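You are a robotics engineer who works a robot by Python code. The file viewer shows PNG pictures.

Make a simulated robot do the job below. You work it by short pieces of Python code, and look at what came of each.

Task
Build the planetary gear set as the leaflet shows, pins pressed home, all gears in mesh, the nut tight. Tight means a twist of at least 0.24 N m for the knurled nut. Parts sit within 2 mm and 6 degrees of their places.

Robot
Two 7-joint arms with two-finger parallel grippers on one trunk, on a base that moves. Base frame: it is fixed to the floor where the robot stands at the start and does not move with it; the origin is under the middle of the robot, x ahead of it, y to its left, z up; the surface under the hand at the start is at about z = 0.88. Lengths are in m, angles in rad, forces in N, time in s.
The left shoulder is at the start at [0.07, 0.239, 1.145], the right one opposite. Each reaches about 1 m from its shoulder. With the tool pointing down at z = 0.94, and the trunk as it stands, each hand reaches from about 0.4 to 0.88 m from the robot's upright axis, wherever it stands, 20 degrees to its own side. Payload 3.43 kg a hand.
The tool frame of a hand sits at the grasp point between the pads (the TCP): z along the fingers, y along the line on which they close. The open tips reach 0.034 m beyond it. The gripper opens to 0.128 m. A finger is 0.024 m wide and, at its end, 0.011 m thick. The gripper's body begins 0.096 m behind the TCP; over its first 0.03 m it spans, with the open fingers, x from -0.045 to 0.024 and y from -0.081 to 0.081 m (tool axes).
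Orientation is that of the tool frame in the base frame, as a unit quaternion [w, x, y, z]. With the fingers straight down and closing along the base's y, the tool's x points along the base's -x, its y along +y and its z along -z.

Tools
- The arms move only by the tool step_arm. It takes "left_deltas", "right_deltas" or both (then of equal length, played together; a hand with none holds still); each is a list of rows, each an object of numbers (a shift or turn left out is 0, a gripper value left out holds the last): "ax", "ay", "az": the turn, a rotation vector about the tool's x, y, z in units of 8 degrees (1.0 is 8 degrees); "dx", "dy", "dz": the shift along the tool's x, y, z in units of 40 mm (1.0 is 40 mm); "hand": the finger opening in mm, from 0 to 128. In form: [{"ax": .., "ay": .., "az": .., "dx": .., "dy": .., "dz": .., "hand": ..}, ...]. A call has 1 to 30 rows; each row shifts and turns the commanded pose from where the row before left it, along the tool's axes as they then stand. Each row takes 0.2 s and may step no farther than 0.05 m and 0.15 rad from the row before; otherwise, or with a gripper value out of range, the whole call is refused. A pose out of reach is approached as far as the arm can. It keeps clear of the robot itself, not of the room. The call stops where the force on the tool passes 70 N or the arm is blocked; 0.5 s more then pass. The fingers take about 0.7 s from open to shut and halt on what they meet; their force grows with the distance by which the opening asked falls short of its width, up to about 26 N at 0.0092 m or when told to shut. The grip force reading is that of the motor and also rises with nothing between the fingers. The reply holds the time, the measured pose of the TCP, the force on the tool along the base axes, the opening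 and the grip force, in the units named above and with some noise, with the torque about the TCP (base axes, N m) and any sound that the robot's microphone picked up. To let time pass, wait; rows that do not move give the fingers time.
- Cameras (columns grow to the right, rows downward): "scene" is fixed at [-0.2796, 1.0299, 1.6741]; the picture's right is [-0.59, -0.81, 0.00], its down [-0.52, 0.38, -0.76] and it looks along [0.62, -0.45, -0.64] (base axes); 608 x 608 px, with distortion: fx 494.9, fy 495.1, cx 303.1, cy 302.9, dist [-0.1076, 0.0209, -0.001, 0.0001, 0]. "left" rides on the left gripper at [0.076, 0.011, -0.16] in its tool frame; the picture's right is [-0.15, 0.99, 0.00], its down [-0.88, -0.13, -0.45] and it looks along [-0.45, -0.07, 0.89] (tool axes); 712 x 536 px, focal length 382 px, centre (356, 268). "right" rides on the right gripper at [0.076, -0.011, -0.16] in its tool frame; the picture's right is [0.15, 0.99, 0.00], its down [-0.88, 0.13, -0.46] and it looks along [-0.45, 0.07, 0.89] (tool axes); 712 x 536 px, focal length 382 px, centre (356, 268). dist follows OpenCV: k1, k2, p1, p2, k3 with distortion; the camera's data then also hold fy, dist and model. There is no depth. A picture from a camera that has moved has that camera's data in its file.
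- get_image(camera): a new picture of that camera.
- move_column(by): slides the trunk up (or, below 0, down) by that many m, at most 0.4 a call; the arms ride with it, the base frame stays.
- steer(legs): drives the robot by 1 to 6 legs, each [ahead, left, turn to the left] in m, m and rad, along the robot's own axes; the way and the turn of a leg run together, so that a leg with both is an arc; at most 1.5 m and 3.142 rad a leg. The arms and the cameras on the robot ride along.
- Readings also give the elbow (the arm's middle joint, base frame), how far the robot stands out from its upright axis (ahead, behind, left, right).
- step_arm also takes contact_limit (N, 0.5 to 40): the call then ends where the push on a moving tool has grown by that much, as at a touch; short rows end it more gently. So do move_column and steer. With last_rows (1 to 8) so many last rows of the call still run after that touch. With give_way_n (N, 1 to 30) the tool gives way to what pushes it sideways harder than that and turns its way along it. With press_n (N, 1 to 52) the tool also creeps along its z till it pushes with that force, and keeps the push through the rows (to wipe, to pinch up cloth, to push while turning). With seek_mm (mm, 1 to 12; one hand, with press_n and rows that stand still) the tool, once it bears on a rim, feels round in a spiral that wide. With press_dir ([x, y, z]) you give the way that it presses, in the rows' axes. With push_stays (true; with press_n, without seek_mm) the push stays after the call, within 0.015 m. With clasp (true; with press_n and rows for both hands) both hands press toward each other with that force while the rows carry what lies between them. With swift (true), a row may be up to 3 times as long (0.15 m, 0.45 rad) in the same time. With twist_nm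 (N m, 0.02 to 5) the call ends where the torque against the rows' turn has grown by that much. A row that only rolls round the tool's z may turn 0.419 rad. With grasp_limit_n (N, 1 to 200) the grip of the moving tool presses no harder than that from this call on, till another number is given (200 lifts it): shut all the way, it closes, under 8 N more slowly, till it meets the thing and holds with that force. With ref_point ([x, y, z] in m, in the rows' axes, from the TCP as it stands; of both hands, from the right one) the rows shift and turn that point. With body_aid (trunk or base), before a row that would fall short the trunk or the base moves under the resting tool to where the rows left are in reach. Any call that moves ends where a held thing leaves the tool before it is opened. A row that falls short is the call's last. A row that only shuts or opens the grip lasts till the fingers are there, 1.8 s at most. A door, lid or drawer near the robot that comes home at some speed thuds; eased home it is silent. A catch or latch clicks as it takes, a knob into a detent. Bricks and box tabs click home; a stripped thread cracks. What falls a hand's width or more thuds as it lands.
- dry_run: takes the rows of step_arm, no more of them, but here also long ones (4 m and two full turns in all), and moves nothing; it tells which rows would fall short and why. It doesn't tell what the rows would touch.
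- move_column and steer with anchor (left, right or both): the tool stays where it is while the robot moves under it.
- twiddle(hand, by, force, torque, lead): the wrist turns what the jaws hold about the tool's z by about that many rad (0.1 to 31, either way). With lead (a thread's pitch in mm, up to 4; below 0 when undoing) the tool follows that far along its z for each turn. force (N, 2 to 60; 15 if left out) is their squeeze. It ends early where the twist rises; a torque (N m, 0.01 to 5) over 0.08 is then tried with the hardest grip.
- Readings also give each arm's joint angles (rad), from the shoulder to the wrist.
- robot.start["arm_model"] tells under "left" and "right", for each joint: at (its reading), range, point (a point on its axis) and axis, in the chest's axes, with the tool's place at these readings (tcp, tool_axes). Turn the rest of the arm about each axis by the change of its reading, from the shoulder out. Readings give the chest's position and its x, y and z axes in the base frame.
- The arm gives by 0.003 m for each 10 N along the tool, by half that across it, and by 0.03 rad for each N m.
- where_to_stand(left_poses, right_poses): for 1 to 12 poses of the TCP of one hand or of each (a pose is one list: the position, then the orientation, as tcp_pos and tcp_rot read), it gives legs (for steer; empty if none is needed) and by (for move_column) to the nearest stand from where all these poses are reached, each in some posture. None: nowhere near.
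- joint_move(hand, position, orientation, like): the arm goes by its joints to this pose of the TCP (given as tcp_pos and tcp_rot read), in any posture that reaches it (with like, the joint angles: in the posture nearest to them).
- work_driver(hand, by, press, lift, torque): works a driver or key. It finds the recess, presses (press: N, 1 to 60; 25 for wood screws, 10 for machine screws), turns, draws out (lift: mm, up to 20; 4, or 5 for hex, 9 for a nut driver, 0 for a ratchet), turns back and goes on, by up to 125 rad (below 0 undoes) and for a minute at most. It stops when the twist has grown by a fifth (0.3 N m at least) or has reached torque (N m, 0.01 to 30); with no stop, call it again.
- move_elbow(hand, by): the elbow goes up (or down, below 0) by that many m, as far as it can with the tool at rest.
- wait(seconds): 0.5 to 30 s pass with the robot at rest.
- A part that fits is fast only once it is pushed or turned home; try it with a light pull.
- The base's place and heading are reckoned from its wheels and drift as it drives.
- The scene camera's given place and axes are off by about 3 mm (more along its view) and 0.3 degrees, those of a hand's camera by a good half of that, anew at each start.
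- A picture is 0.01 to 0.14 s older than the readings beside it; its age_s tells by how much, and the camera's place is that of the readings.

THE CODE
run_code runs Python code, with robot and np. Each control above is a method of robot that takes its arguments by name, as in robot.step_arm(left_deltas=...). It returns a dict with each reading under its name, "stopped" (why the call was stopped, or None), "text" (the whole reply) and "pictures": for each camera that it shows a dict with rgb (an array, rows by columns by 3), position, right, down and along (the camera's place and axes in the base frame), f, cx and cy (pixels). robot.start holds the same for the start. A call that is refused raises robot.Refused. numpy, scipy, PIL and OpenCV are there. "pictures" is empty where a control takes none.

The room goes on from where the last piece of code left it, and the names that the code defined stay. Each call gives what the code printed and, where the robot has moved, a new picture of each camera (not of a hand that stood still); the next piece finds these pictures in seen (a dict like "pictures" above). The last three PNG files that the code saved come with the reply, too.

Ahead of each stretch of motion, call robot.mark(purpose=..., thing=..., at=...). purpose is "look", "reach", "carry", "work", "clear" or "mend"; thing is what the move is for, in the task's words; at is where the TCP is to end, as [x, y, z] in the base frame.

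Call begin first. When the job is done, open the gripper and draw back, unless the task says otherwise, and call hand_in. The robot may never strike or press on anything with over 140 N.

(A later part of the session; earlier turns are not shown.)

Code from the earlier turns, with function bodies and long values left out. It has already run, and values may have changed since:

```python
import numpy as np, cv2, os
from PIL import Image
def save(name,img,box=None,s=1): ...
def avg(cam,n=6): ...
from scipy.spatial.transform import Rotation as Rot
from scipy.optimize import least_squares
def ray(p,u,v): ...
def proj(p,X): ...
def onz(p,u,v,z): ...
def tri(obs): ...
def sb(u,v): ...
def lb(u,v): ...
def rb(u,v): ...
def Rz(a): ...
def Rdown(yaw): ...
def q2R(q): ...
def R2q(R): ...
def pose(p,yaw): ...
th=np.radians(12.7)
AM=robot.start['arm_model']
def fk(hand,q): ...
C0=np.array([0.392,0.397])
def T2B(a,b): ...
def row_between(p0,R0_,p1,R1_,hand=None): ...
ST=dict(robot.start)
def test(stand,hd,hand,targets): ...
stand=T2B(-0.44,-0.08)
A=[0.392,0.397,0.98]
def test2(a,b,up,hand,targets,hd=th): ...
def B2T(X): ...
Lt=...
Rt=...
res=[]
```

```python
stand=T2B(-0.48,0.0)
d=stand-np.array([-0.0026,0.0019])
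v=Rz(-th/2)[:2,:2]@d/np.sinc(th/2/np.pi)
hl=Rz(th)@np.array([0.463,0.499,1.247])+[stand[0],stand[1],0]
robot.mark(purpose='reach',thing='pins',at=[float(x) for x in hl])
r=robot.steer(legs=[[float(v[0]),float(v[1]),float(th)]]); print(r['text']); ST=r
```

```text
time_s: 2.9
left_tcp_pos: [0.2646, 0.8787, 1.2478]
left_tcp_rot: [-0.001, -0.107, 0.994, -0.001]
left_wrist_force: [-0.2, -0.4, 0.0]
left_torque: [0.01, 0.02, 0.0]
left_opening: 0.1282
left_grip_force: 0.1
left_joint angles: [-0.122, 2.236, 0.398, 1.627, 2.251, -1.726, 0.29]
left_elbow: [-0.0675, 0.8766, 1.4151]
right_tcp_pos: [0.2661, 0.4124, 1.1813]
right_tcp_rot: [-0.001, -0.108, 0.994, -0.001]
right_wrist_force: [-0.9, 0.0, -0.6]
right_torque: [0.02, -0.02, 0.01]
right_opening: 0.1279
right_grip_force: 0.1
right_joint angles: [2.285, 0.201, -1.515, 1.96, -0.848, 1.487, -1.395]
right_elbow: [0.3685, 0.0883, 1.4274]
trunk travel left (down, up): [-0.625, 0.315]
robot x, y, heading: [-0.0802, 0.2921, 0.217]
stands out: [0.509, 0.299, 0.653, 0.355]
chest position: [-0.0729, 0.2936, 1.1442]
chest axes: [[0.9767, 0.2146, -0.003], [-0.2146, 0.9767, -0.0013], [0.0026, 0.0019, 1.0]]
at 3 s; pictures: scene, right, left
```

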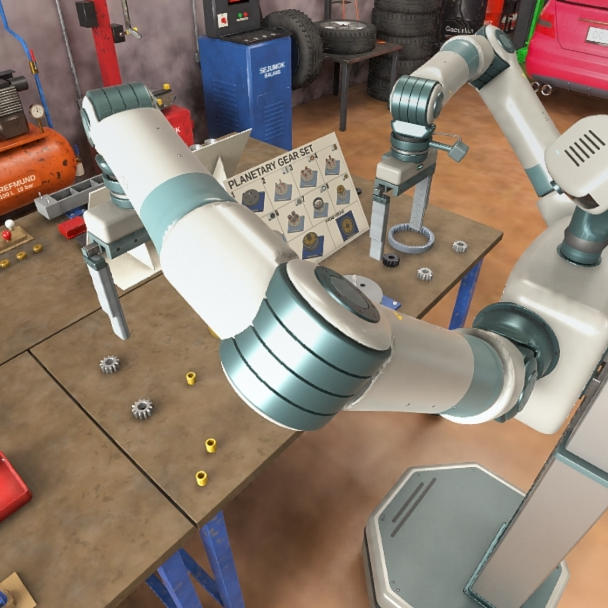

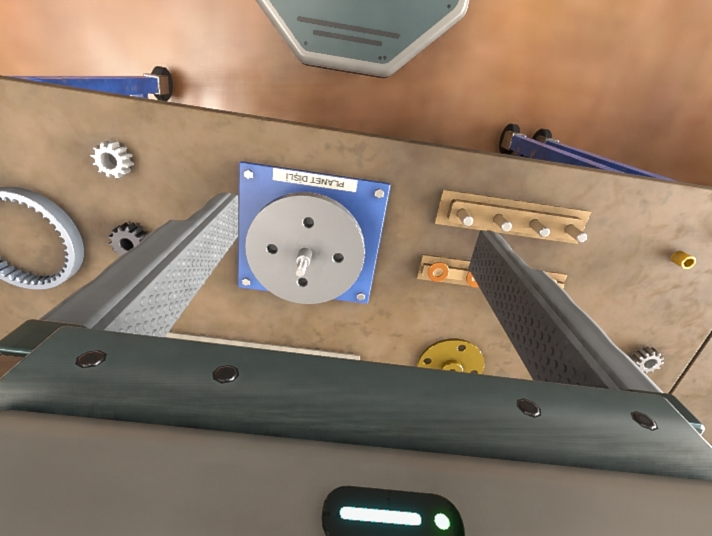

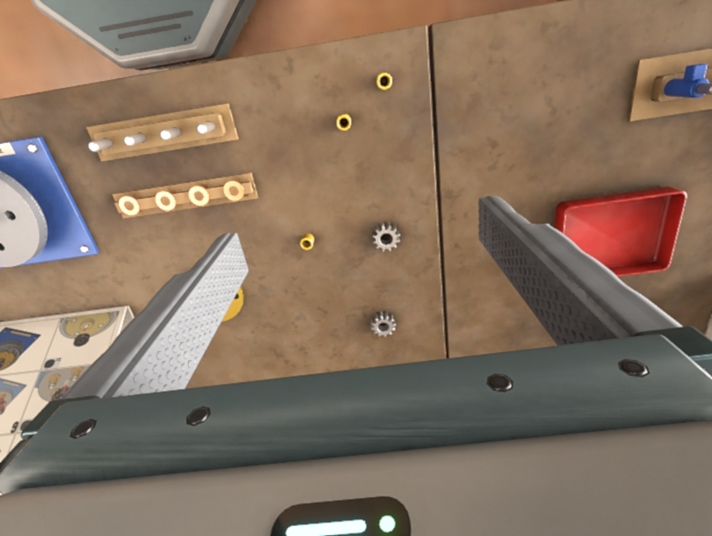

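```python
S1=avg('scene'); L1=avg('left'); R1=avg('right')
save('a.png',S1['rgb'],(220,125,375,265),8)
save('b.png',R1['rgb'],(230,150,610,320),4)
save('c.png',L1['rgb'],(0,60,420,350),3.5)
print(robot.get_image(camera='left').keys())
print(L1['position'],R1['position'])
```

```text
dict_keys(['stopped', 'text', 'taken', 'pictures'])
[0.1899 0.8732 1.4072] [0.1937 0.3851 1.3421]
at 3 s; pictures: a.png, b.png, c.png
```

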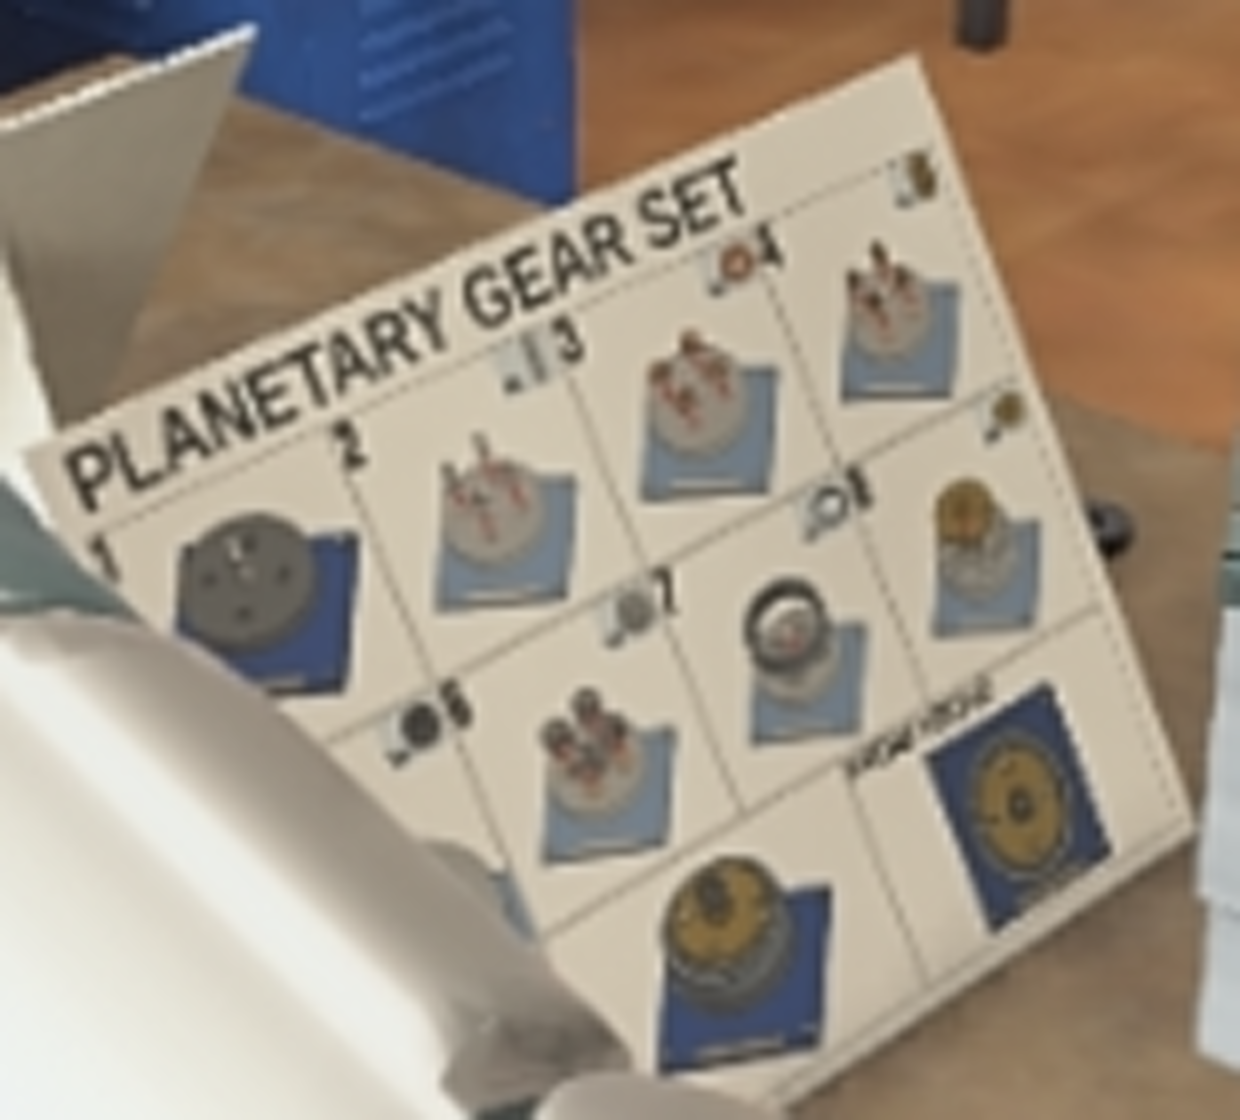

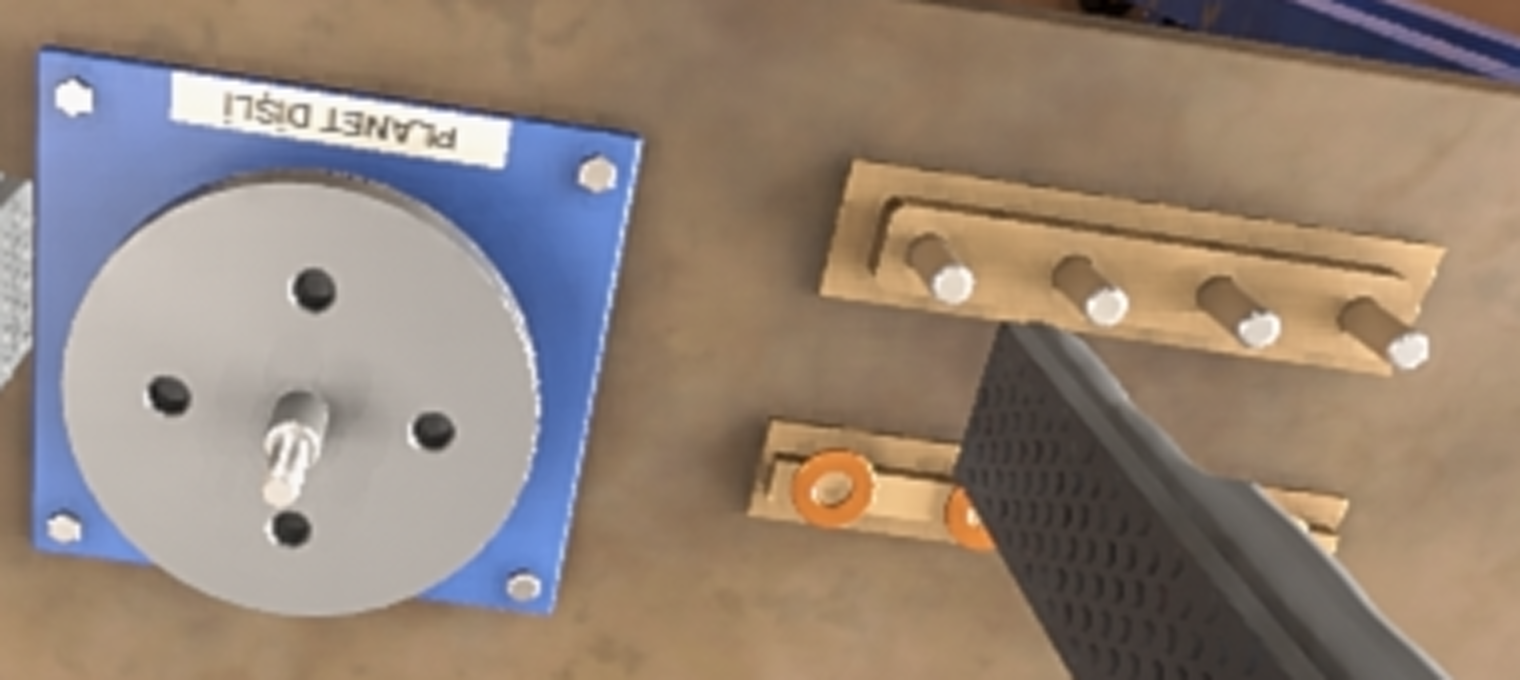

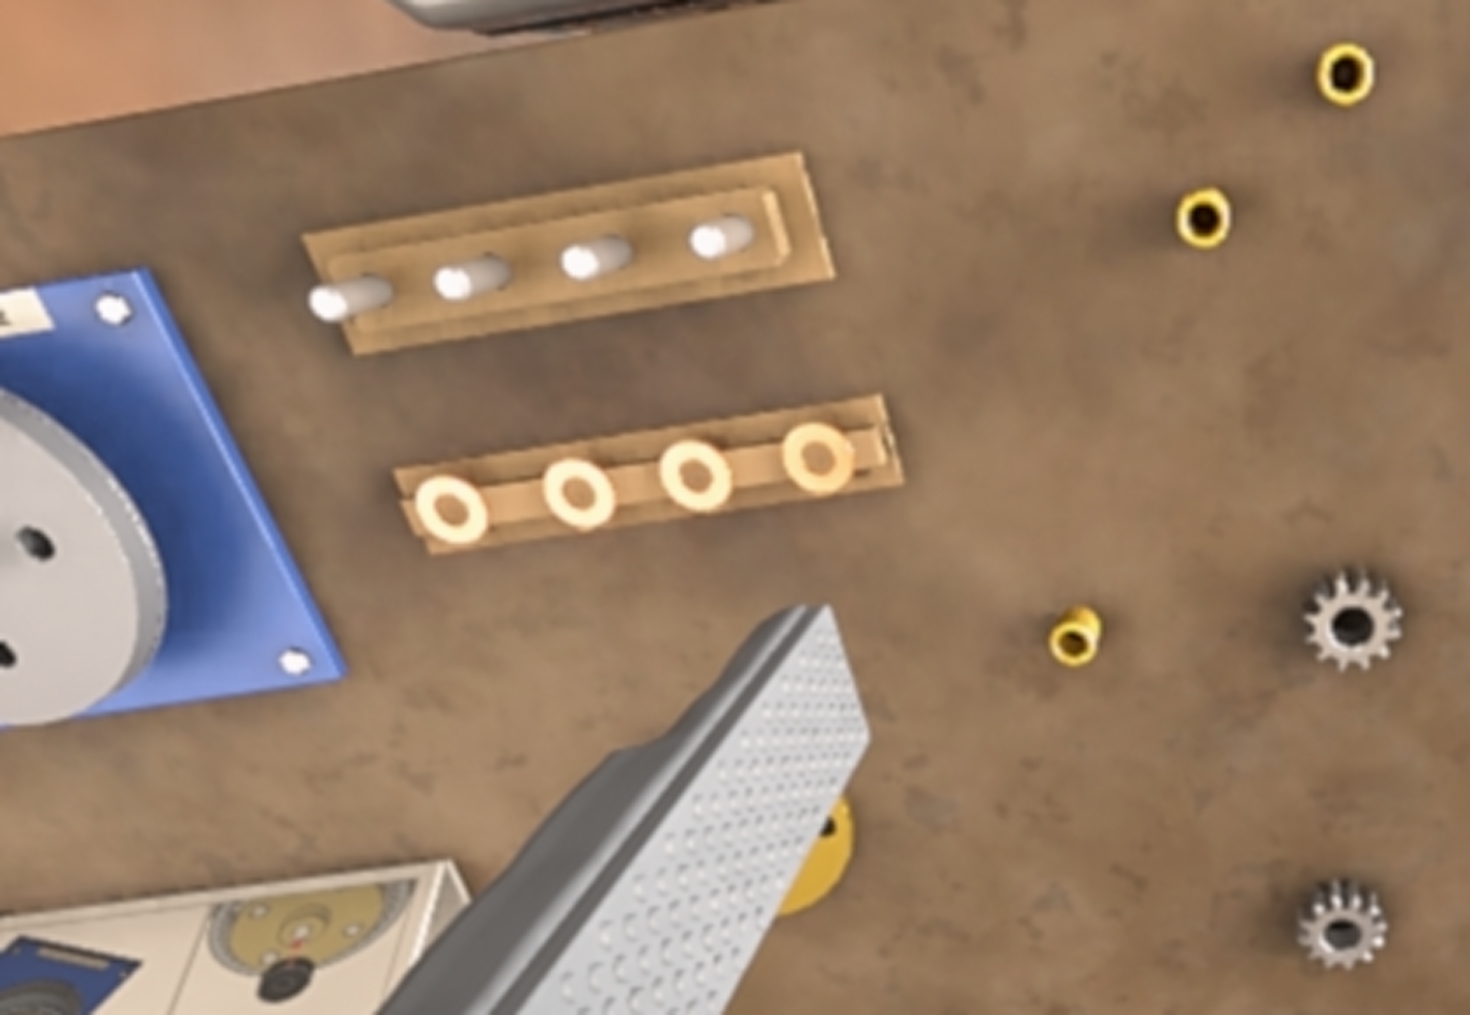

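```python
ps=[robot.get_image(camera='left')['pictures']['left'] for i in range(6)]
for p in ps: print(p['position'],p['along'],p['age_s'])
def r1(u,v): return (R1,230+(u+.5)/4-.5,150+(v+.5)/4-.5)
def l1(u,v): return (L1,(u+.5)/3.5-.5,60+(v+.5)/3.5-.5)
for k,o in {'pin1':[r1(953,284),l1(326,302)],'pin2':[r1(1107,305),l1(451,283)],'pin3':[r1(1259,328),l1(579,261)],'pin4':[r1(1410,349),l1(708,239)],'w1':[r1(833,488),l1(451,510)],'hl':[r1(432,430),l1(36,543)],'b_nl':[r1(597,173),l1(114,309)],'b_fl':[r1(523,586),l1(295,661)]}.items(): print(k,*tri(o))
for k,(u,v) in {'hn':(313,289),'hl':(432,430),'hf':(289,527),'hr':(168,395)}.items(): print(k,onz(*r1(u,v),0.9338))
```

```text
[0.1899 0.8732 1.4072] [ 0.4545  0.03   -0.8903] 0.017
[0.1899 0.8732 1.4072] [ 0.4545  0.03   -0.8903] 0.017
[0.1899 0.8732 1.4072] [ 0.4545  0.03   -0.8903] 0.017
[0.1899 0.8732 1.4072] [ 0.4545  0.03   -0.8903] 0.017
[0.1899 0.8732 1.4072] [ 0.4545  0.03   -0.8903] 0.017
[0.1899 0.8732 1.4072] [ 0.4545  0.03   -0.8903] 0.017
pin1 [0.2904 0.5584 0.9261] [array([-0.4,  0.9]), array([-0.1, -1. ])]
pin2 [0.2806 0.6031 0.9261] [array([-0.6,  1.2]), array([-0.1, -1.3])]
pin3 [0.2707 0.6483 0.926 ] [array([-0.5,  0.8]), array([-0.1, -0.9])]
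pin4 [0.2605 0.6933 0.9261] [array([-0.4,  0.7]), array([-0.1, -0.8])]
w1 [0.3747 0.5685 0.8952] [array([-0.3,  0.8]), array([ 0. , -0.9])]
hl [0.385  0.4334 0.9319] [array([-0.4,  1. ]), array([ 0.1, -1. ])]
b_nl [0.3056 0.4559 0.8912] [array([-0.5,  1.1]), array([-0.1, -1.2])]
b_fl [0.4481 0.4873 0.8916] [array([-0.2,  0.6]), array([ 0.1, -0.7])]
hn [0.3531 0.387  0.9338]
hl [0.3827 0.4331 0.9338]
hf [0.4291 0.4033 0.9338]
hr [0.3995 0.3572 0.9338]
at 3 s; pictures: none, as the robot has not moved
```

```python
def chest(st): 
    return np.array(st['chest position']),np.array(st['chest axes']).T
def ik(hand,X,R,q0,st=None,sw=None):
    cp,cR=chest(st or ST); Xc=cR.T@(np.array(X)-cp); Rc=cR.T@R
    rg=np.array(AM[hand]['range'])
    def swivel(pts):
        s,e,w=pts[1],pts[3],pts[5]; a=(w-s)/np.linalg.norm(w-s)
        up=np.array([0,0,1.])-a*a[2]; up/=np.linalg.norm(up); lf=np.cross(up,a)
        return np.arctan2((e-s)@lf,(e-s)@up)*(1 if hand=='left' else -1)
    def f(q):
        p,Rr,pts=fk(hand,q)
        return np.r_[(p-Xc)*10,Rot.from_matrix(Rr.T@Rc).as_rotvec(),(q-q0)*0.001,[0 if sw is None else (swivel(pts)-sw)*0.1]]
    q0=np.clip(np.array(q0,float),rg[:,0]+1e-3,rg[:,1]-1e-3)
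    s=least_squares(f,q0,bounds=(rg[:,0],rg[:,1])); p,Rr,pts=fk(hand,s.x)
    return s.x,np.linalg.norm(p-Xc),np.degrees(swivel(pts))
print('now',ik('left',ST['left_tcp_pos'],q2R(ST['left_tcp_rot']),ST['left_joint angles']),ik('right',ST['right_tcp_pos'],q2R(ST['right_tcp_rot']),ST['right_joint angles']))
YL=th-np.pi/2
for sw in (35,50,65):
  print(sw)
  for k,X in {'pin1':[0.29,0.558,1.0],'pin1g':[0.29,0.558,0.94],'pin4':[0.26,0.69,0.94],'w4':[0.339,0.717,0.92],'hr':[0.40,0.357,0.98],'hl':[0.383,0.433,0.98],'b3':[0.191,0.906,0.92],'pC':[0.545,0.944,0.92],'cov':[0.514,0.667,0.92]}.items():
    q,e,s_=ik('left',X,Rdown(YL),[1.8,0.8,1.2,2.0,2.3,-1.5,-0.4],sw=np.radians(sw)); print(k,np.round(q,2),round(e,4),round(s_))
```

```text
now (array([-0.1306,  2.2341,  0.3974,  1.6192,  2.2498, -1.7254,  0.2816]), np.float64(6.681272030433138e-10), np.float64(72.00261412952929)) (array([ 2.2794,  0.1955, -1.5204,  1.9473, -0.8522,  1.4909, -1.4025]), np.float64(7.222559683050374e-10), np.float64(64.76905579309613))
35
pin1 [ 2.59  0.43 -2.57  2.36  2.13 -0.76 -0.36] 0.0 37
pin1g [ 2.43  0.43 -2.57  2.39  1.87 -0.7  -0.14] 0.0 38
pin4 [ 2.44  0.95 -2.57  2.38  1.74 -1.09 -0.42] 0.0001 61
w4 [ 2.32  0.85 -2.57  2.13  1.81 -1.02 -0.59] 0.0001 56
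hr [ 2.32  0.01 -2.25  1.92  2.28 -0.85 -0.21] 0.0 35
hl [ 2.37  0.15 -2.35  2.05  2.23 -0.8  -0.27] 0.0 35
b3 [-1.15  1.51  1.2   2.1   1.58 -1.63 -1.09] 0.0002 93
pC [ 1.92  0.6  -2.57  0.83  2.35 -1.25 -1.61] 0.0 42
cov [ 2.15  0.42 -2.57  1.59  2.22 -0.94 -0.89] 0.0 40
50
pin1 [ 2.46  0.57 -2.37  2.36  2.   -0.96 -0.22] 0.0 50
pin1g [ 2.31  0.56 -2.39  2.39  1.79 -0.9  -0.07] 0.0 50
pin4 [ 2.44  0.96 -2.57  2.38  1.74 -1.09 -0.42] 0.0001 61
w4 [ 2.32  0.85 -2.57  2.13  1.81 -1.02 -0.59] 0.0 56
hr [ 2.17  0.11 -2.06  1.92  2.07 -1.04 -0.05] 0.0 50
hl [ 2.22  0.27 -2.15  2.05  2.03 -1.01 -0.11] 0.0 50
b3 [-1.15  1.51  1.21  2.1   1.58 -1.63 -1.09] 0.0002 93
pC [ 1.88  0.64 -2.42  0.84  2.22 -1.29 -1.57] 0.0 50
cov [ 2.07  0.51 -2.39  1.59  2.06 -1.06 -0.8 ] 0.0 50
65
pin1 [ 2.25  0.7  -2.09  2.36  1.91 -1.2  -0.1 ] 0.0 65
pin1g [ 2.11  0.69 -2.12  2.39  1.73 -1.15 -0.01] 0.0 65
pin4 [ 2.38  1.   -2.49  2.38  1.73 -1.15 -0.41] 0.0 65
w4 [ 2.19  0.95 -2.36  2.13  1.74 -1.17 -0.56] 0.0 65
hr [ 1.99  0.18 -1.85  1.92  1.91 -1.26  0.05] 0.0 65
hl [ 2.03  0.36 -1.91  2.05  1.89 -1.24 -0.01] 0.0 65
b3 [-1.15  1.51  1.21  2.1   1.58 -1.63 -1.09] 0.0001 93
pC [ 1.79  0.7  -2.12  0.84  1.97 -1.39 -1.51] 0.0 65
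cov [ 1.92  0.61 -2.11  1.59  1.87 -1.25 -0.72] 0.0 65
at 3 s; pictures: none, as the robot has not moved
```

```python
def scan(hand,X,yaw,up=0,sws=range(30,140,15),seeds=None):
    out=[]
    seeds=seeds or [[1.8,0.8,-1.8,2.0,2.0,-1.3,-0.4],[0.6,1.0,-0.5,2.0,1.3,-1.7,-0.4]]
    for sw in sws:
        best=None
        for s0 in seeds:
            q,e,s_=ik(hand,np.array(X)-[0,0,up],Rdown(yaw),s0,sw=np.radians(sw))
            if e<5e-4 and abs(s_-sw)<1 and q[1]<1.57: best=q;break
        if best is not None: out.append((sw,np.round(best,2)))
    return out
for up in (0,0.12):
  for k,X in {'pin4':[0.26,0.69,0.94],'b1':[0.408,0.817,0.92],'b2':[0.241,0.86,0.92],'b3':[0.191,0.906,0.92],'b3h':[0.191,0.906,1.0],'pD':[0.392,0.933,0.92]}.items():
    print(k,up)
    for o in scan('left',X,YL,up): print('   ',*o)
```

```text
pin4 0
    75 [ 2.18  1.1  -2.21  2.38  1.7  -1.33 -0.38]
    90 [ 1.7   1.17 -1.62  2.38  1.66 -1.58 -0.35]
    105 [ 1.2   1.12 -1.01  2.38  1.63 -1.84 -0.33]
b1 0
    60 [ 2.19  0.91 -2.46  1.76  1.89 -1.15 -0.95]
    75 [ 1.95  1.02 -2.07  1.76  1.73 -1.36 -0.9 ]
    90 [ 1.6   1.07 -1.58  1.76  1.59 -1.58 -0.88]
    105 [ 1.25  1.03 -1.09  1.76  1.45 -1.8  -0.89]
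    120 [ 1.02  0.92 -0.71  1.76  1.3  -2.01 -0.93]
b2 0
    90 [ 1.75  1.48 -1.73  2.12  1.6  -1.58 -0.93]
    105 [ 0.55  1.36 -0.37  2.12  1.51 -1.83 -0.93]
b3 0
    105 [-0.19  1.39  0.38  2.1   1.51 -1.83 -1.09]
b3h 0
pD 0
    60 [ 2.21  1.   -2.55  1.54  1.94 -1.19 -1.27]
    75 [ 1.98  1.12 -2.14  1.54  1.76 -1.38 -1.21]
    90 [ 1.61  1.16 -1.59  1.54  1.59 -1.58 -1.19]
    105 [ 1.23  1.12 -1.04  1.54  1.42 -1.78 -1.2 ]
    120 [ 0.98  1.01 -0.62  1.54  1.23 -1.98 -1.26]
pin4 0.12
    60 [ 2.03  0.98 -2.49  2.36  1.38 -1.03 -0.26]
    75 [ 1.71  1.12 -2.04  2.36  1.36 -1.28 -0.31]
    90 [ 1.2   1.16 -1.43  2.36  1.33 -1.53 -0.37]
    105 [ 0.76  1.07 -0.88  2.36  1.28 -1.78 -0.44]
b1 0.12
    60 [ 1.88  0.93 -2.35  1.72  1.7  -1.03 -0.88]
    75 [ 1.62  1.02 -1.93  1.72  1.55 -1.25 -0.87]
    90 [ 1.28  1.04 -1.45  1.72  1.41 -1.46 -0.89]
    105 [ 0.97  0.98 -0.99  1.72  1.26 -1.67 -0.94]
    120 [ 0.76  0.86 -0.63  1.72  1.1  -1.88 -1.03]
b2 0.12
    75 [ 1.8   1.42 -2.16  2.08  1.43 -1.25 -0.9 ]
    90 [ 0.53  1.39 -0.72  2.08  1.34 -1.49 -0.94]
    105 [ 0.19  1.21 -0.22  2.08  1.25 -1.72 -1.01]
    120 [ 0.14  1.01 -0.01  2.08  1.13 -1.95 -1.1 ]
b3 0.12
b3h 0.12
    90 [-0.92  1.5   0.87  2.1   1.51 -1.55 -1.09]
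    105 [-0.2   1.32  0.33  2.1   1.42 -1.79 -1.12]
pD 0.12
    60 [ 1.88  1.04 -2.37  1.5   1.79 -1.06 -1.22]
    75 [ 1.59  1.12 -1.91  1.5   1.61 -1.26 -1.2 ]
    90 [ 1.23  1.13 -1.37  1.5   1.44 -1.45 -1.21]
    105 [ 0.92  1.06 -0.88  1.5   1.26 -1.64 -1.25]
    120 [ 0.73  0.94 -0.51  1.5   1.08 -1.83 -1.33]
    135 [ 0.64  0.8  -0.23  1.5   0.87 -1.99 -1.44]
at 3 s; pictures: none, as the robot has not moved
```

```python
from scipy.spatial.transform import Slerp
CMD={h:[np.array(ST[h+'_tcp_pos']),q2R(ST[h+'_tcp_rot'])] for h in('left','right')}
OPEN={'left':128.,'right':128.}
LOG=[]
def meas(h,st=None):
    st=st or ST; return np.array(st[h+'_tcp_pos']),q2R(st[h+'_tcp_rot'])
def corner_path(pts,rad=0.04,n=24):
    pts=[np.array(p,float) for p in pts]; out=[pts[0]]
    for i in range(1,len(pts)-1):
        a,b,c=pts[i-1],pts[i],pts[i+1]
        la,lc=np.linalg.norm(b-a),np.linalg.norm(c-b)
        ra=min(rad,la*(0.75 if i==1 else 0.5)); rc=min(rad,lc*(0.75 if i==len(pts)-2 else 0.5))
        p0=b+(a-b)/la*ra; p2=b+(c-b)/lc*rc
        for t in np.linspace(0,1,n): out.append((1-t)**2*p0+2*t*(1-t)*b+t*t*p2)
    out.append(pts[-1]); return np.array(out)
def plan(h,pts,R1=None,hand=None,vmax=0.044,rad=0.05,rot_span=(0,1),hand_span=(0,1),nmin=1,n=None,start=None):
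    p0,R0_=start or CMD[h]; R1=R0_ if R1 is None else R1
    path=corner_path([p0]+list(pts),rad)
    s=np.r_[0,np.cumsum(np.linalg.norm(np.diff(path,axis=0),axis=1))]; L=s[-1]
    rv=Rot.from_matrix(R0_.T@R1).as_rotvec(); ang=np.linalg.norm(rv)
    def ease(t,a=0.25):
        v=1/(1-a); return np.where(t<a,v*t*t/(2*a),np.where(t>1-a,1-v*(1-t)**2/(2*a),v*(t-a/2)))
    N=n or max(nmin,1)
    while True:
        t=np.arange(N+1)/N; u=ease(t) if N>2 else t
        w=np.clip((u-rot_span[0])/(rot_span[1]-rot_span[0]),0,1)
        if (np.diff(u).max()*L<=vmax and np.diff(w).max()*ang<=0.14): break
        N+=1
    P_=np.stack([np.interp(u*L,s,path[:,k]) for k in range(3)],1) if L>0 else np.tile(p0,(N+1,1))
    Rs=[R0_@Rot.from_rotvec(rv*x).as_matrix() for x in w]
    rows=[]
    for i in range(N):
        hh=None
        if hand is not None:
            x=np.clip((u[i+1]-hand_span[0])/(hand_span[1]-hand_span[0]),0,1)
            hh=hand if x>0 and abs(hand-OPEN[h])<25 else OPEN[h]+(hand-OPEN[h])*x
            if x<=0: hh=None
        rows.append(row_between(P_[i],Rs[i],P_[i+1],Rs[i+1],hh))
    return rows,(P_[-1],Rs[-1])
def apply_rows(p,R,rows):
    for r in rows:
        p=p+R@(np.array([r.get('dx',0),r.get('dy',0),r.get('dz',0)])*0.04)
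        R=R@Rot.from_rotvec(np.array([r.get('ax',0),r.get('ay',0),r.get('az',0)])*np.radians(8)).as_matrix()
    return [p,R]
def report(h,r):
    p,R=meas(h,r); cp,cR=CMD[h]
    print(f"t={r['time_s']} {h} stopped={r['stopped']} pos={p} err_mm={np.round((p-cp)*1e3,2)} rot_err_deg={np.round(np.degrees(Rot.from_matrix(R@cR.T).as_rotvec()),2)} F={r[h+'_wrist_force']} T={r[h+'_torque']} open={r[h+'_opening']} grip={r[h+'_grip_force']}")
    known=('time_s','left_','right_','trunk travel','robot x','stands out','chest ')
    for ln in r['text'].split('\n'):
        if not ln.startswith(known): print('   |',ln)
def step(h,rows,**kw):
    global ST
    r=robot.step_arm(**{h+'_deltas':rows},**kw); ST=r
    CMD[h]=apply_rows(*CMD[h],rows)
    for x in rows:
        if 'hand' in x: OPEN[h]=x['hand']
    LOG.append((h,CMD[h][0].copy(),CMD[h][1].copy(),r)); report(h,r); return r
def go(h,pts,R1=None,hand=None,kw={},**k):
    rows,_=plan(h,pts,R1,hand,**k); return step(h,rows,**kw)
def dry(h,pts,R1=None,**k):
    rows,_=plan(h,pts,R1,None,**k); t=robot.dry_run(**{h+'_deltas':rows})['text']; print(len(rows),t)
def mark(purpose,thing,at): robot.mark(purpose=purpose,thing=thing,at=[float(x) for x in at])
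Xh=np.array([0.2904,0.5584,1.05])
qL,e,s_=ik('left',Xh,Rdown(YL),[2.1,0.8,-1.9,2.3,1.9,-1.3,-0.1],sw=np.radians(78)); print(qL,e,s_)
q0=np.array(ST['left_joint angles']); cp,cR=chest(ST)
for t in np.linspace(0,1,9):
    p,R,pts=fk('left',q0+(qL-q0)*t); print(np.round(cp+cR@p,3),np.round(cR@R[:,2],2),np.round(cp+cR@pts[3],3))
dry('right',[[0.43,0.13,1.13]],Rdown(th))
```

```text
[ 2.1228  0.7695 -1.7717  2.3132  1.99   -1.4535 -0.0869] 5.791029530702576e-09 77.99847544033281
[0.263 0.876 1.25 ] [ 0.  0. -1.] [-0.068  0.875  1.413]
[0.205 0.918 1.199] [ 0.08 -0.12 -0.99] [-0.14   0.909  1.35 ]
[0.189 0.916 1.131] [ 0.14 -0.26 -0.95] [-0.169  0.936  1.269]
[0.212 0.876 1.072] [ 0.16 -0.4  -0.9 ] [-0.152  0.957  1.192]
[0.254 0.805 1.039] [ 0.13 -0.49 -0.86] [-0.096  0.968  1.139]
[0.291 0.719 1.033] [ 0.06 -0.51 -0.86] [-0.017  0.967  1.125]
[0.308 0.638 1.04 ] [-0.   -0.43 -0.9 ] [0.064 0.951 1.154]
[0.304 0.579 1.046] [-0.03 -0.26 -0.97] [0.128 0.919 1.221]
[0.29  0.558 1.05 ] [ 0.  0. -1.] [0.16  0.869 1.312]
11 every row is in reach
at 3 s; pictures: scene
```

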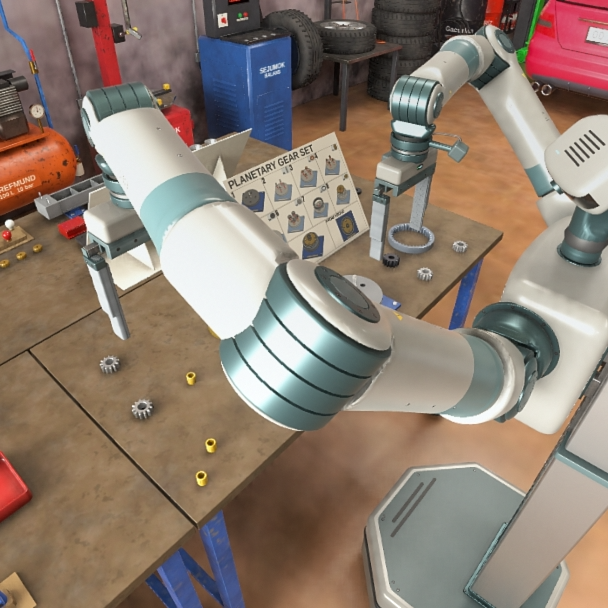

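```python
mark('reach','bush',[0.43,0.13,1.13])
go('right',[[0.43,0.13,1.13]],Rdown(th),hand=36)
mark('reach','pin',Xh)
r=robot.joint_move(hand='left',position=[float(x) for x in Xh],orientation=R2q(Rdown(YL)),like=[float(x) for x in qL]); ST=r
CMD['left']=[Xh.copy(),Rdown(YL)]; print(r['text']); report('left',r)
```

```text
t=6.4 right stopped=None pos=[0.4293 0.1307 1.1291] err_mm=[-0.7  0.7 -0.9] rot_err_deg=[ 0.13 -0.1  -0.07] F=[-0.1, 0.3, -0.6] T=[0.01, -0.04, 0.0] open=0.0358 grip=0.0
   | right joints allow a turn about the tool's z of: [5.236, -1.047]
time_s: 13.6
left_tcp_pos: [0.2901, 0.5582, 1.0494]
left_tcp_rot: [-0.002, 0.624, 0.781, -0.003]
left_wrist_force: [0.2, 0.1, -0.6]
left_torque: [0.0, -0.02, 0.01]
left_opening: 0.1282
left_grip_force: 0.0
left_joint angles: [2.082, 0.773, -1.719, 2.32, 1.986, -1.485, -0.065]
left_elbow: [0.1643, 0.8741, 1.3073]
right_tcp_pos: [0.4277, 0.1286, 1.1293]
right_tcp_rot: [0.001, -0.11, 0.994, 0.001]
right_wrist_force: [0.8, -0.5, 0.3]
right_torque: [-0.02, 0.0, 0.03]
right_opening: 0.0358
right_grip_force: 0.0
right_joint angles: [2.133, 0.934, -1.618, 2.103, -1.077, 1.742, -1.939]
right_elbow: [0.3476, -0.1943, 1.2958]
trunk travel left (down, up): [-0.625, 0.315]
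robot x, y, heading: [-0.0802, 0.2921, 0.217]
stands out: [0.508, 0.299, 0.589, 0.635]
chest position: [-0.0715, 0.2926, 1.1459]
chest axes: [[0.9767, 0.2147, -0.0034], [-0.2147, 0.9767, 0.0003], [0.0034, 0.0005, 1.0]]
t=13.6 left stopped=None pos=[0.2901 0.5582 1.0494] err_mm=[-0.3 -0.2 -0.6] rot_err_deg=[-0.13  0.39  0.05] F=[0.2, 0.1, -0.6] T=[0.0, -0.02, 0.01] open=0.1282 grip=0.0
at 14 s; pictures: scene, right, left
```

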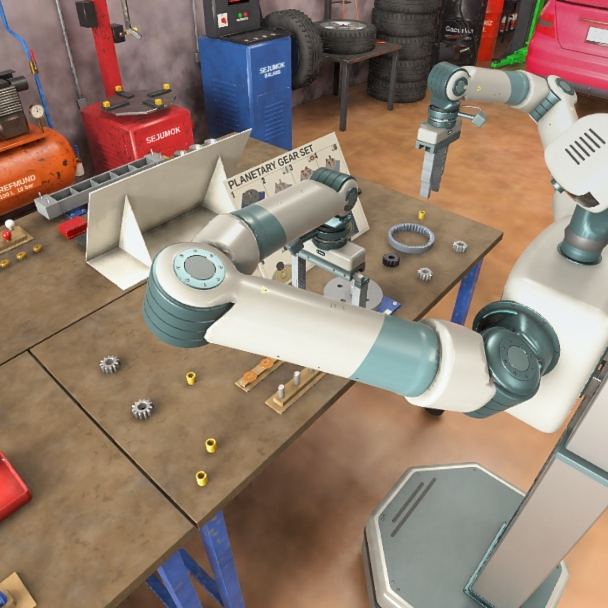

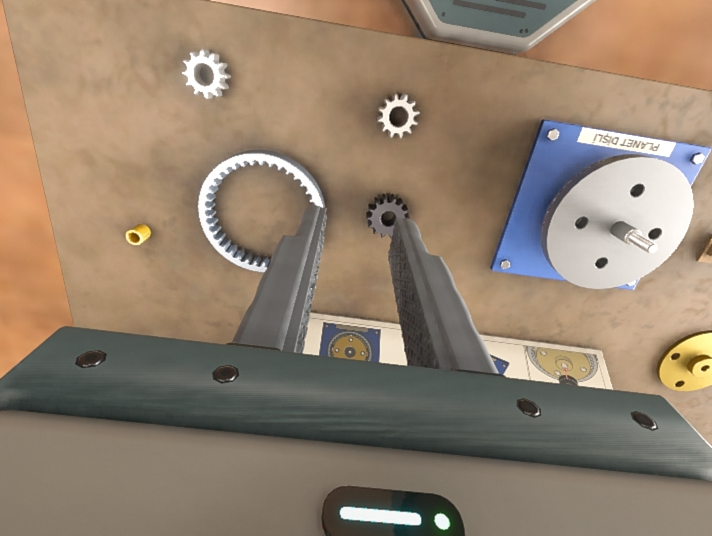

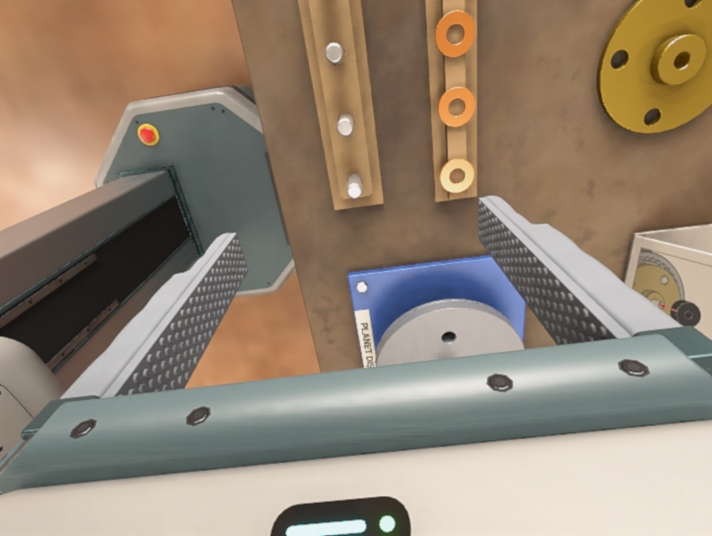

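```python
from scipy import ndimage as ndi
SN={}
def snap(cam,name=None,n=5):
    p=avg(cam,n)
    if cam!='scene':
        p['tcp']=meas(cam); p['cmd']=[CMD[cam][0].copy(),CMD[cam][1].copy()]; p['hand']=cam
    if name: SN[name]=p
    return p
def circ(c,r,n=72,a0=0,a1=2*np.pi):
    a=np.linspace(a0,a1,n,endpoint=False); return np.array(c)+r*np.stack([np.cos(a),np.sin(a),0*a],1)
def samp(img,uv):
    return np.stack([ndi.map_coordinates(img[...,k].astype(np.float32),[uv[...,1],uv[...,0]],order=1,mode='nearest') for k in range(img.shape[2])],-1)
def find_edges(p,uv,nrm,w=3,pol=0,chan=None):
    t=np.arange(-w-1.5,w+1.51,0.125)
    S=samp(p['rgb'],uv[:,None,:]+t[None,:,None]*nrm[:,None,:])
    G=ndi.gaussian_filter1d(S,4,axis=1,order=1)*8
    if chan is not None: g=G@np.array(chan,float)
    elif pol==0: g=np.linalg.norm(G,axis=2)
    else: g=pol*G.sum(2)/np.sqrt(3)
    g=np.where(np.abs(t)[None]<=w,g,-1e3); i=g.argmax(1); m=g.max(1)
    ok=np.abs(t[i])<w-0.1
    return uv+t[i][:,None]*nrm, m*ok
def circle_edges(p,c,r,w=3,pol=0,chan=None,n=72,a0=0,a1=2*np.pi,thr=6,mask=None):
    uv=proj(p,circ(c,r,n,a0,a1)); a=np.linspace(a0,a1,n,endpoint=False)
    tg=proj(p,circ(c,r,n,a0+1e-3,a1+1e-3))-uv; nrm=np.stack([tg[:,1],-tg[:,0]],1); nrm/=np.linalg.norm(nrm,axis=1)[:,None]
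    out=proj(p,circ(c,r*1.01,n,a0,a1))-uv; nrm*=np.sign((nrm*out).sum(1))[:,None]
    e,m=find_edges(p,uv,nrm,w,pol,chan)
    ok=(m>thr)&(e[:,0]>1)&(e[:,0]<p['rgb'].shape[1]-2)&(e[:,1]>1)&(e[:,1]<p['rgb'].shape[0]-2)
    if mask is not None: ok&=mask(e)
    return e[ok]
def backz(p,e,z):
    if 'dist' in p: return np.array([onz(p,u,v,z) for u,v in e])
    d=((e[:,0]-p['cx'])/p['f'])[:,None]*p['right']+((e[:,1]-p['cy'])/p['f'])[:,None]*p['down']+p['along']
    return p['position']+d*((z-p['position'][2])/d[:,2])[:,None]
def fitc(p,c,r,w=3,fixr=False,it=2,**k):
    c=np.array(c,float)
    for i in range(it):
        e=circle_edges(p,c,r,w=w if i==0 else min(w,2),**k)
        if len(e)<6: return None
        X=backz(p,e,c[2])
        f=lambda x:(np.linalg.norm(X[:,:2]-x[:2],axis=1)-(r if fixr else x[2]))*1e3
        s=least_squares(f,[c[0],c[1],r],loss='cauchy',f_scale=0.2,x_scale=1e-3)
        c[:2]=s.x[:2]
        if not fixr: r=s.x[2]
    res=f(s.x); inl=np.abs(res)<0.5
    return dict(c=c,r=r,e=e[inl],n=int(inl.sum()),rms=float(np.sqrt(np.mean(res[inl]**2))))
def show(name,p,center,half,s,curves=(),pts=()):
    if len(center)==3: center=proj(p,center)[0]
    hx,hy=(half,half) if np.isscalar(half) else half
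    x0=int(max(0,center[0]-hx)); y0=int(max(0,center[1]-hy)); x1=int(min(p['rgb'].shape[1],center[0]+hx)); y1=int(min(p['rgb'].shape[0],center[1]+hy))
    im=cv2.resize(p['rgb'][y0:y1,x0:x1],None,fx=s,fy=s,interpolation=cv2.INTER_CUBIC).copy()
    T=lambda uv:np.round(((uv-[x0,y0]+.5)*s-.5)*16).astype(np.int32)
    cols=[(255,0,0),(0,200,0),(0,80,255),(255,0,255),(0,220,220)]
    for i,cv in enumerate(curves):
        cv2.polylines(im,[T(proj(p,cv))],True,cols[i%5],1,cv2.LINE_AA,4)
    for e in pts:
        for q in T(np.atleast_2d(e)): cv2.circle(im,tuple(int(x) for x in q),24,(0,255,0),-1,cv2.LINE_AA,4)
    Image.fromarray(im).save(name); return x0,y0
def pf(k,f):
    print(k,None if f is None else f"c={np.round(f['c']*1e3,2)} d={2e3*f['r']:.2f} n={f['n']} rms={f['rms']:.2f}")
L2=snap('left','L2'); R2=snap('right','R2')
cv=[];pt=[]
for k,(u,v,z,r_) in {'pin1':(354,190,0.926,0.005),'pin2':(345,126,0.926,0.005),'pin3':(334,51,0.926,0.005),'w1':(457,175,0.896,0.012),'w2':(457,106,0.896,0.012),'w3':(455,33,0.896,0.012),'w1i':(457,175,0.896,0.006),'w2i':(457,106,0.896,0.006),'hl':(449,337,0.9338,0.006)}.items():
    f=fitc(L2,onz(L2,u,v,z),r_); pf(k,f); cv.append(circ(f['c'],f['r'])); pt.append(f['e'])
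show('a.png',L2,(400,120),(110,120),5,cv)
for nm,p in(('R1',R1),('R2',R2)):
  for k,c in {'hn':[0.3531,0.387],'hl':[0.3827,0.4331],'hf':[0.4291,0.4033],'hr':[0.3995,0.3572]}.items():
    pf(nm+k,fitc(p,c+[0.9338],0.006,w=4,pol=1))
  pf(nm+'disc',fitc(p,[0.391,0.395,0.9338],0.071,w=5))
show('b.png',R2,(615,215),(97,100),6)
```

```text
pin1 c=[288.79 554.95 926.  ] d=9.80 n=54 rms=0.10
pin2 c=[279.04 600.69 926.  ] d=11.14 n=58 rms=0.22
pin3 c=[269.07 645.35 926.  ] d=10.90 n=72 rms=0.16
w1 c=[371.85 565.76 896.  ] d=27.72 n=72 rms=0.16
w2 c=[361.57 617.29 896.  ] d=27.99 n=61 rms=0.21
w3 c=[351.4  663.85 896.  ] d=27.85 n=55 rms=0.21
w1i c=[371.97 565.75 896.  ] d=12.57 n=69 rms=0.14
w2i c=[361.62 617.16 896.  ] d=12.54 n=72 rms=0.16
hl c=[381.84 431.8  933.8 ] d=12.07 n=59 rms=0.16
R1hn c=[353.31 387.34 933.8 ] d=12.27 n=72 rms=0.25
R1hl c=[382.76 433.54 933.8 ] d=12.15 n=72 rms=0.14
R1hf c=[429.35 404.   933.8 ] d=11.89 n=72 rms=0.21
R1hr c=[399.54 357.6  933.8 ] d=12.21 n=70 rms=0.22
R1disc c=[391.6  395.44 933.8 ] d=139.63 n=62 rms=0.16
R2hn c=[352.84 386.03 933.8 ] d=12.72 n=71 rms=0.16
R2hl c=[382.44 432.4  933.8 ] d=12.55 n=70 rms=0.18
R2hf c=[428.76 402.82 933.8 ] d=12.43 n=65 rms=0.18
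R2hr c=[399.09 356.27 933.8 ] d=12.58 n=67 rms=0.17
R2disc c=[390.96 394.34 933.8 ] d=139.46 n=69 rms=0.22
at 14 s; pictures: a.png, b.png
```

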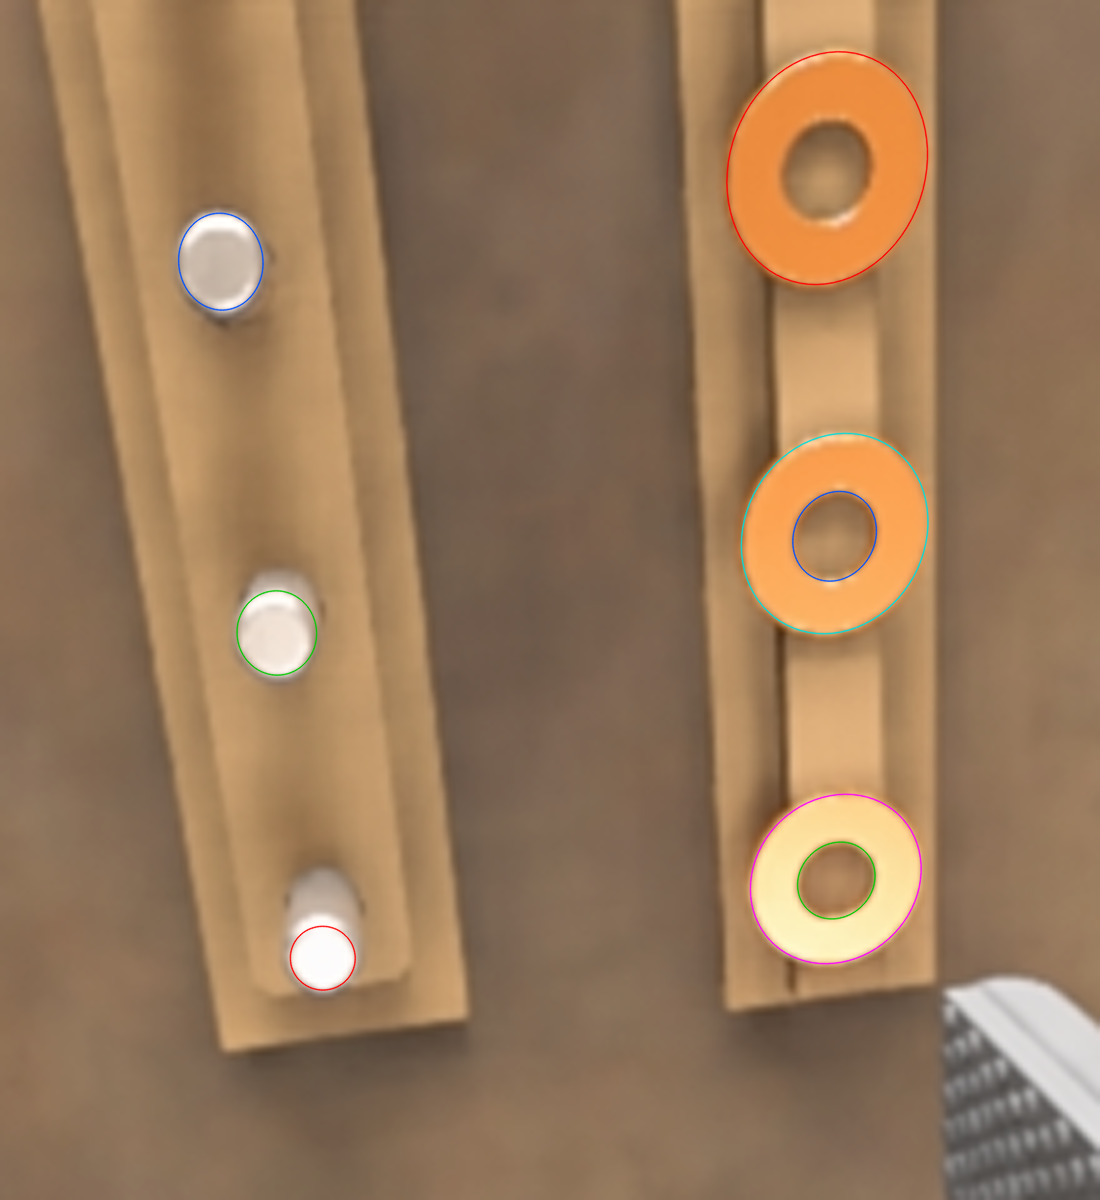

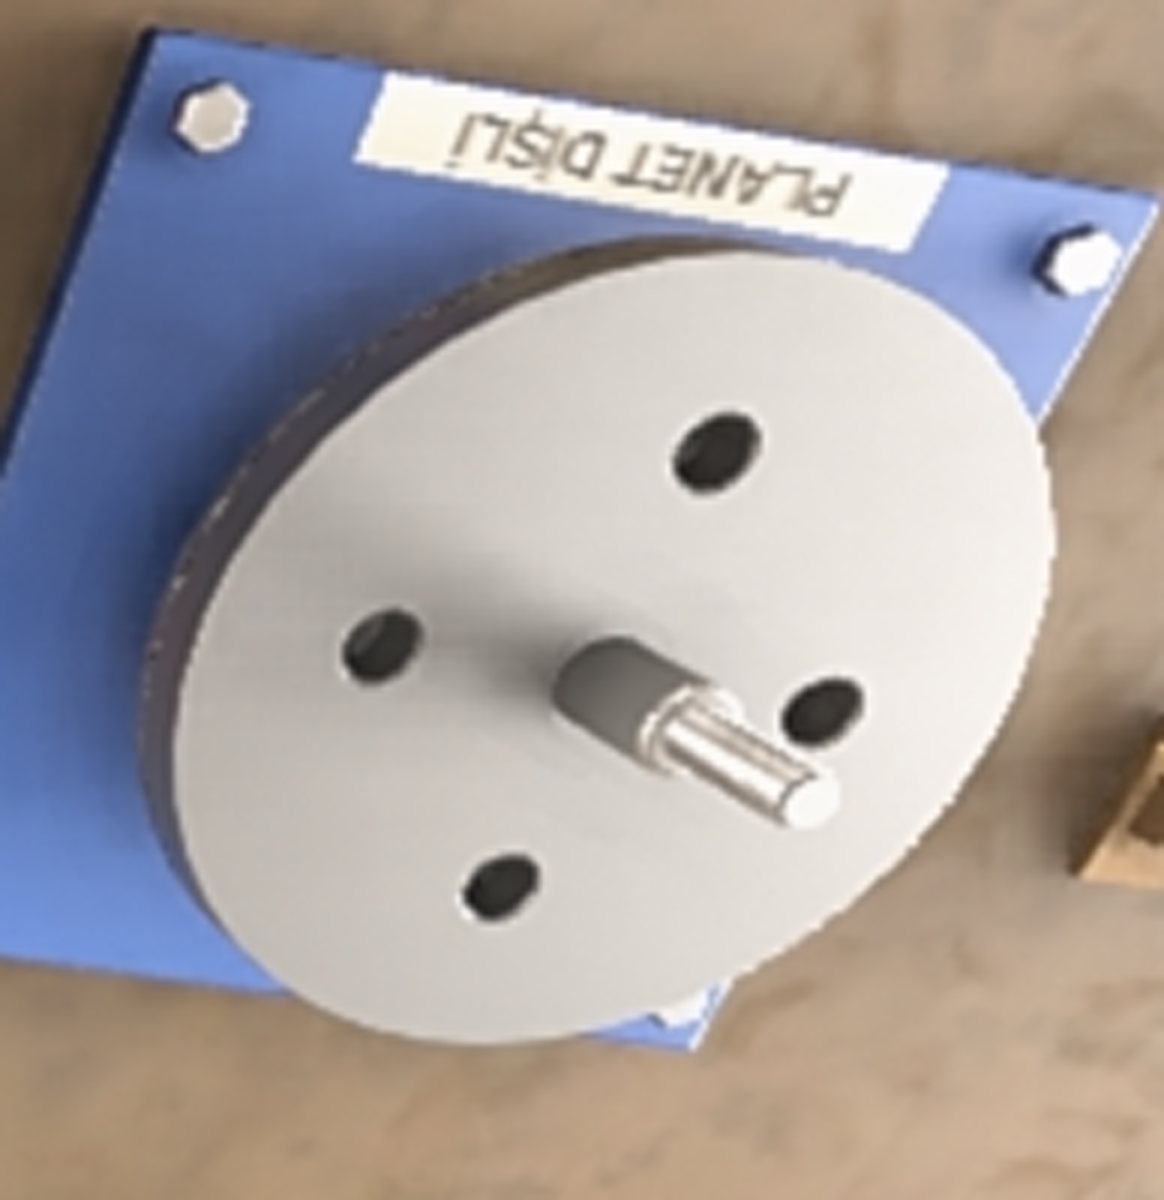

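```python
def toolcam(p):
    t,R=p['tcp']; return dict(position=R.T@(p['position']-t),right=R.T@p['right'],down=R.T@p['down'],along=R.T@p['along'],f=p['f'],cx=p['cx'],cy=p['cy'],rgb=p['rgb'])
for p in (L2,R2):
    c=toolcam(p); print(c['position'],c['right'],c['down'],c['along'])
cL=toolcam(L2); cR_=toolcam(R2)
def fing(w): return [np.array([[0.012,s*w/2,-0.03],[0.012,s*w/2,0.034],[-0.012,s*w/2,0.034],[-0.012,s*w/2,-0.03]]) for s in(1,-1)]
print(show('a.png',cL,(225,260),(50,50),10,fing(0.1282)))
print(show('b.png',cL,(500,230),(50,50),10,fing(0.1282)))
print(show('c.png',cR_,(360,240),(75,55),9,fing(0.0358)))
```

```text
[ 0.0756  0.0117 -0.1599] [-0.1477  0.989  -0.0014] [-0.8808 -0.1323 -0.4545] [-0.4497 -0.0659  0.8908]
[ 0.0763 -0.0122 -0.1615] [ 0.1459  0.9893 -0.0011] [-0.8811  0.1295 -0.4546] [-0.4497  0.0673  0.8906]
(175, 210)
(450, 180)
(285, 185)
at 14 s; pictures: a.png, b.png, c.png
```

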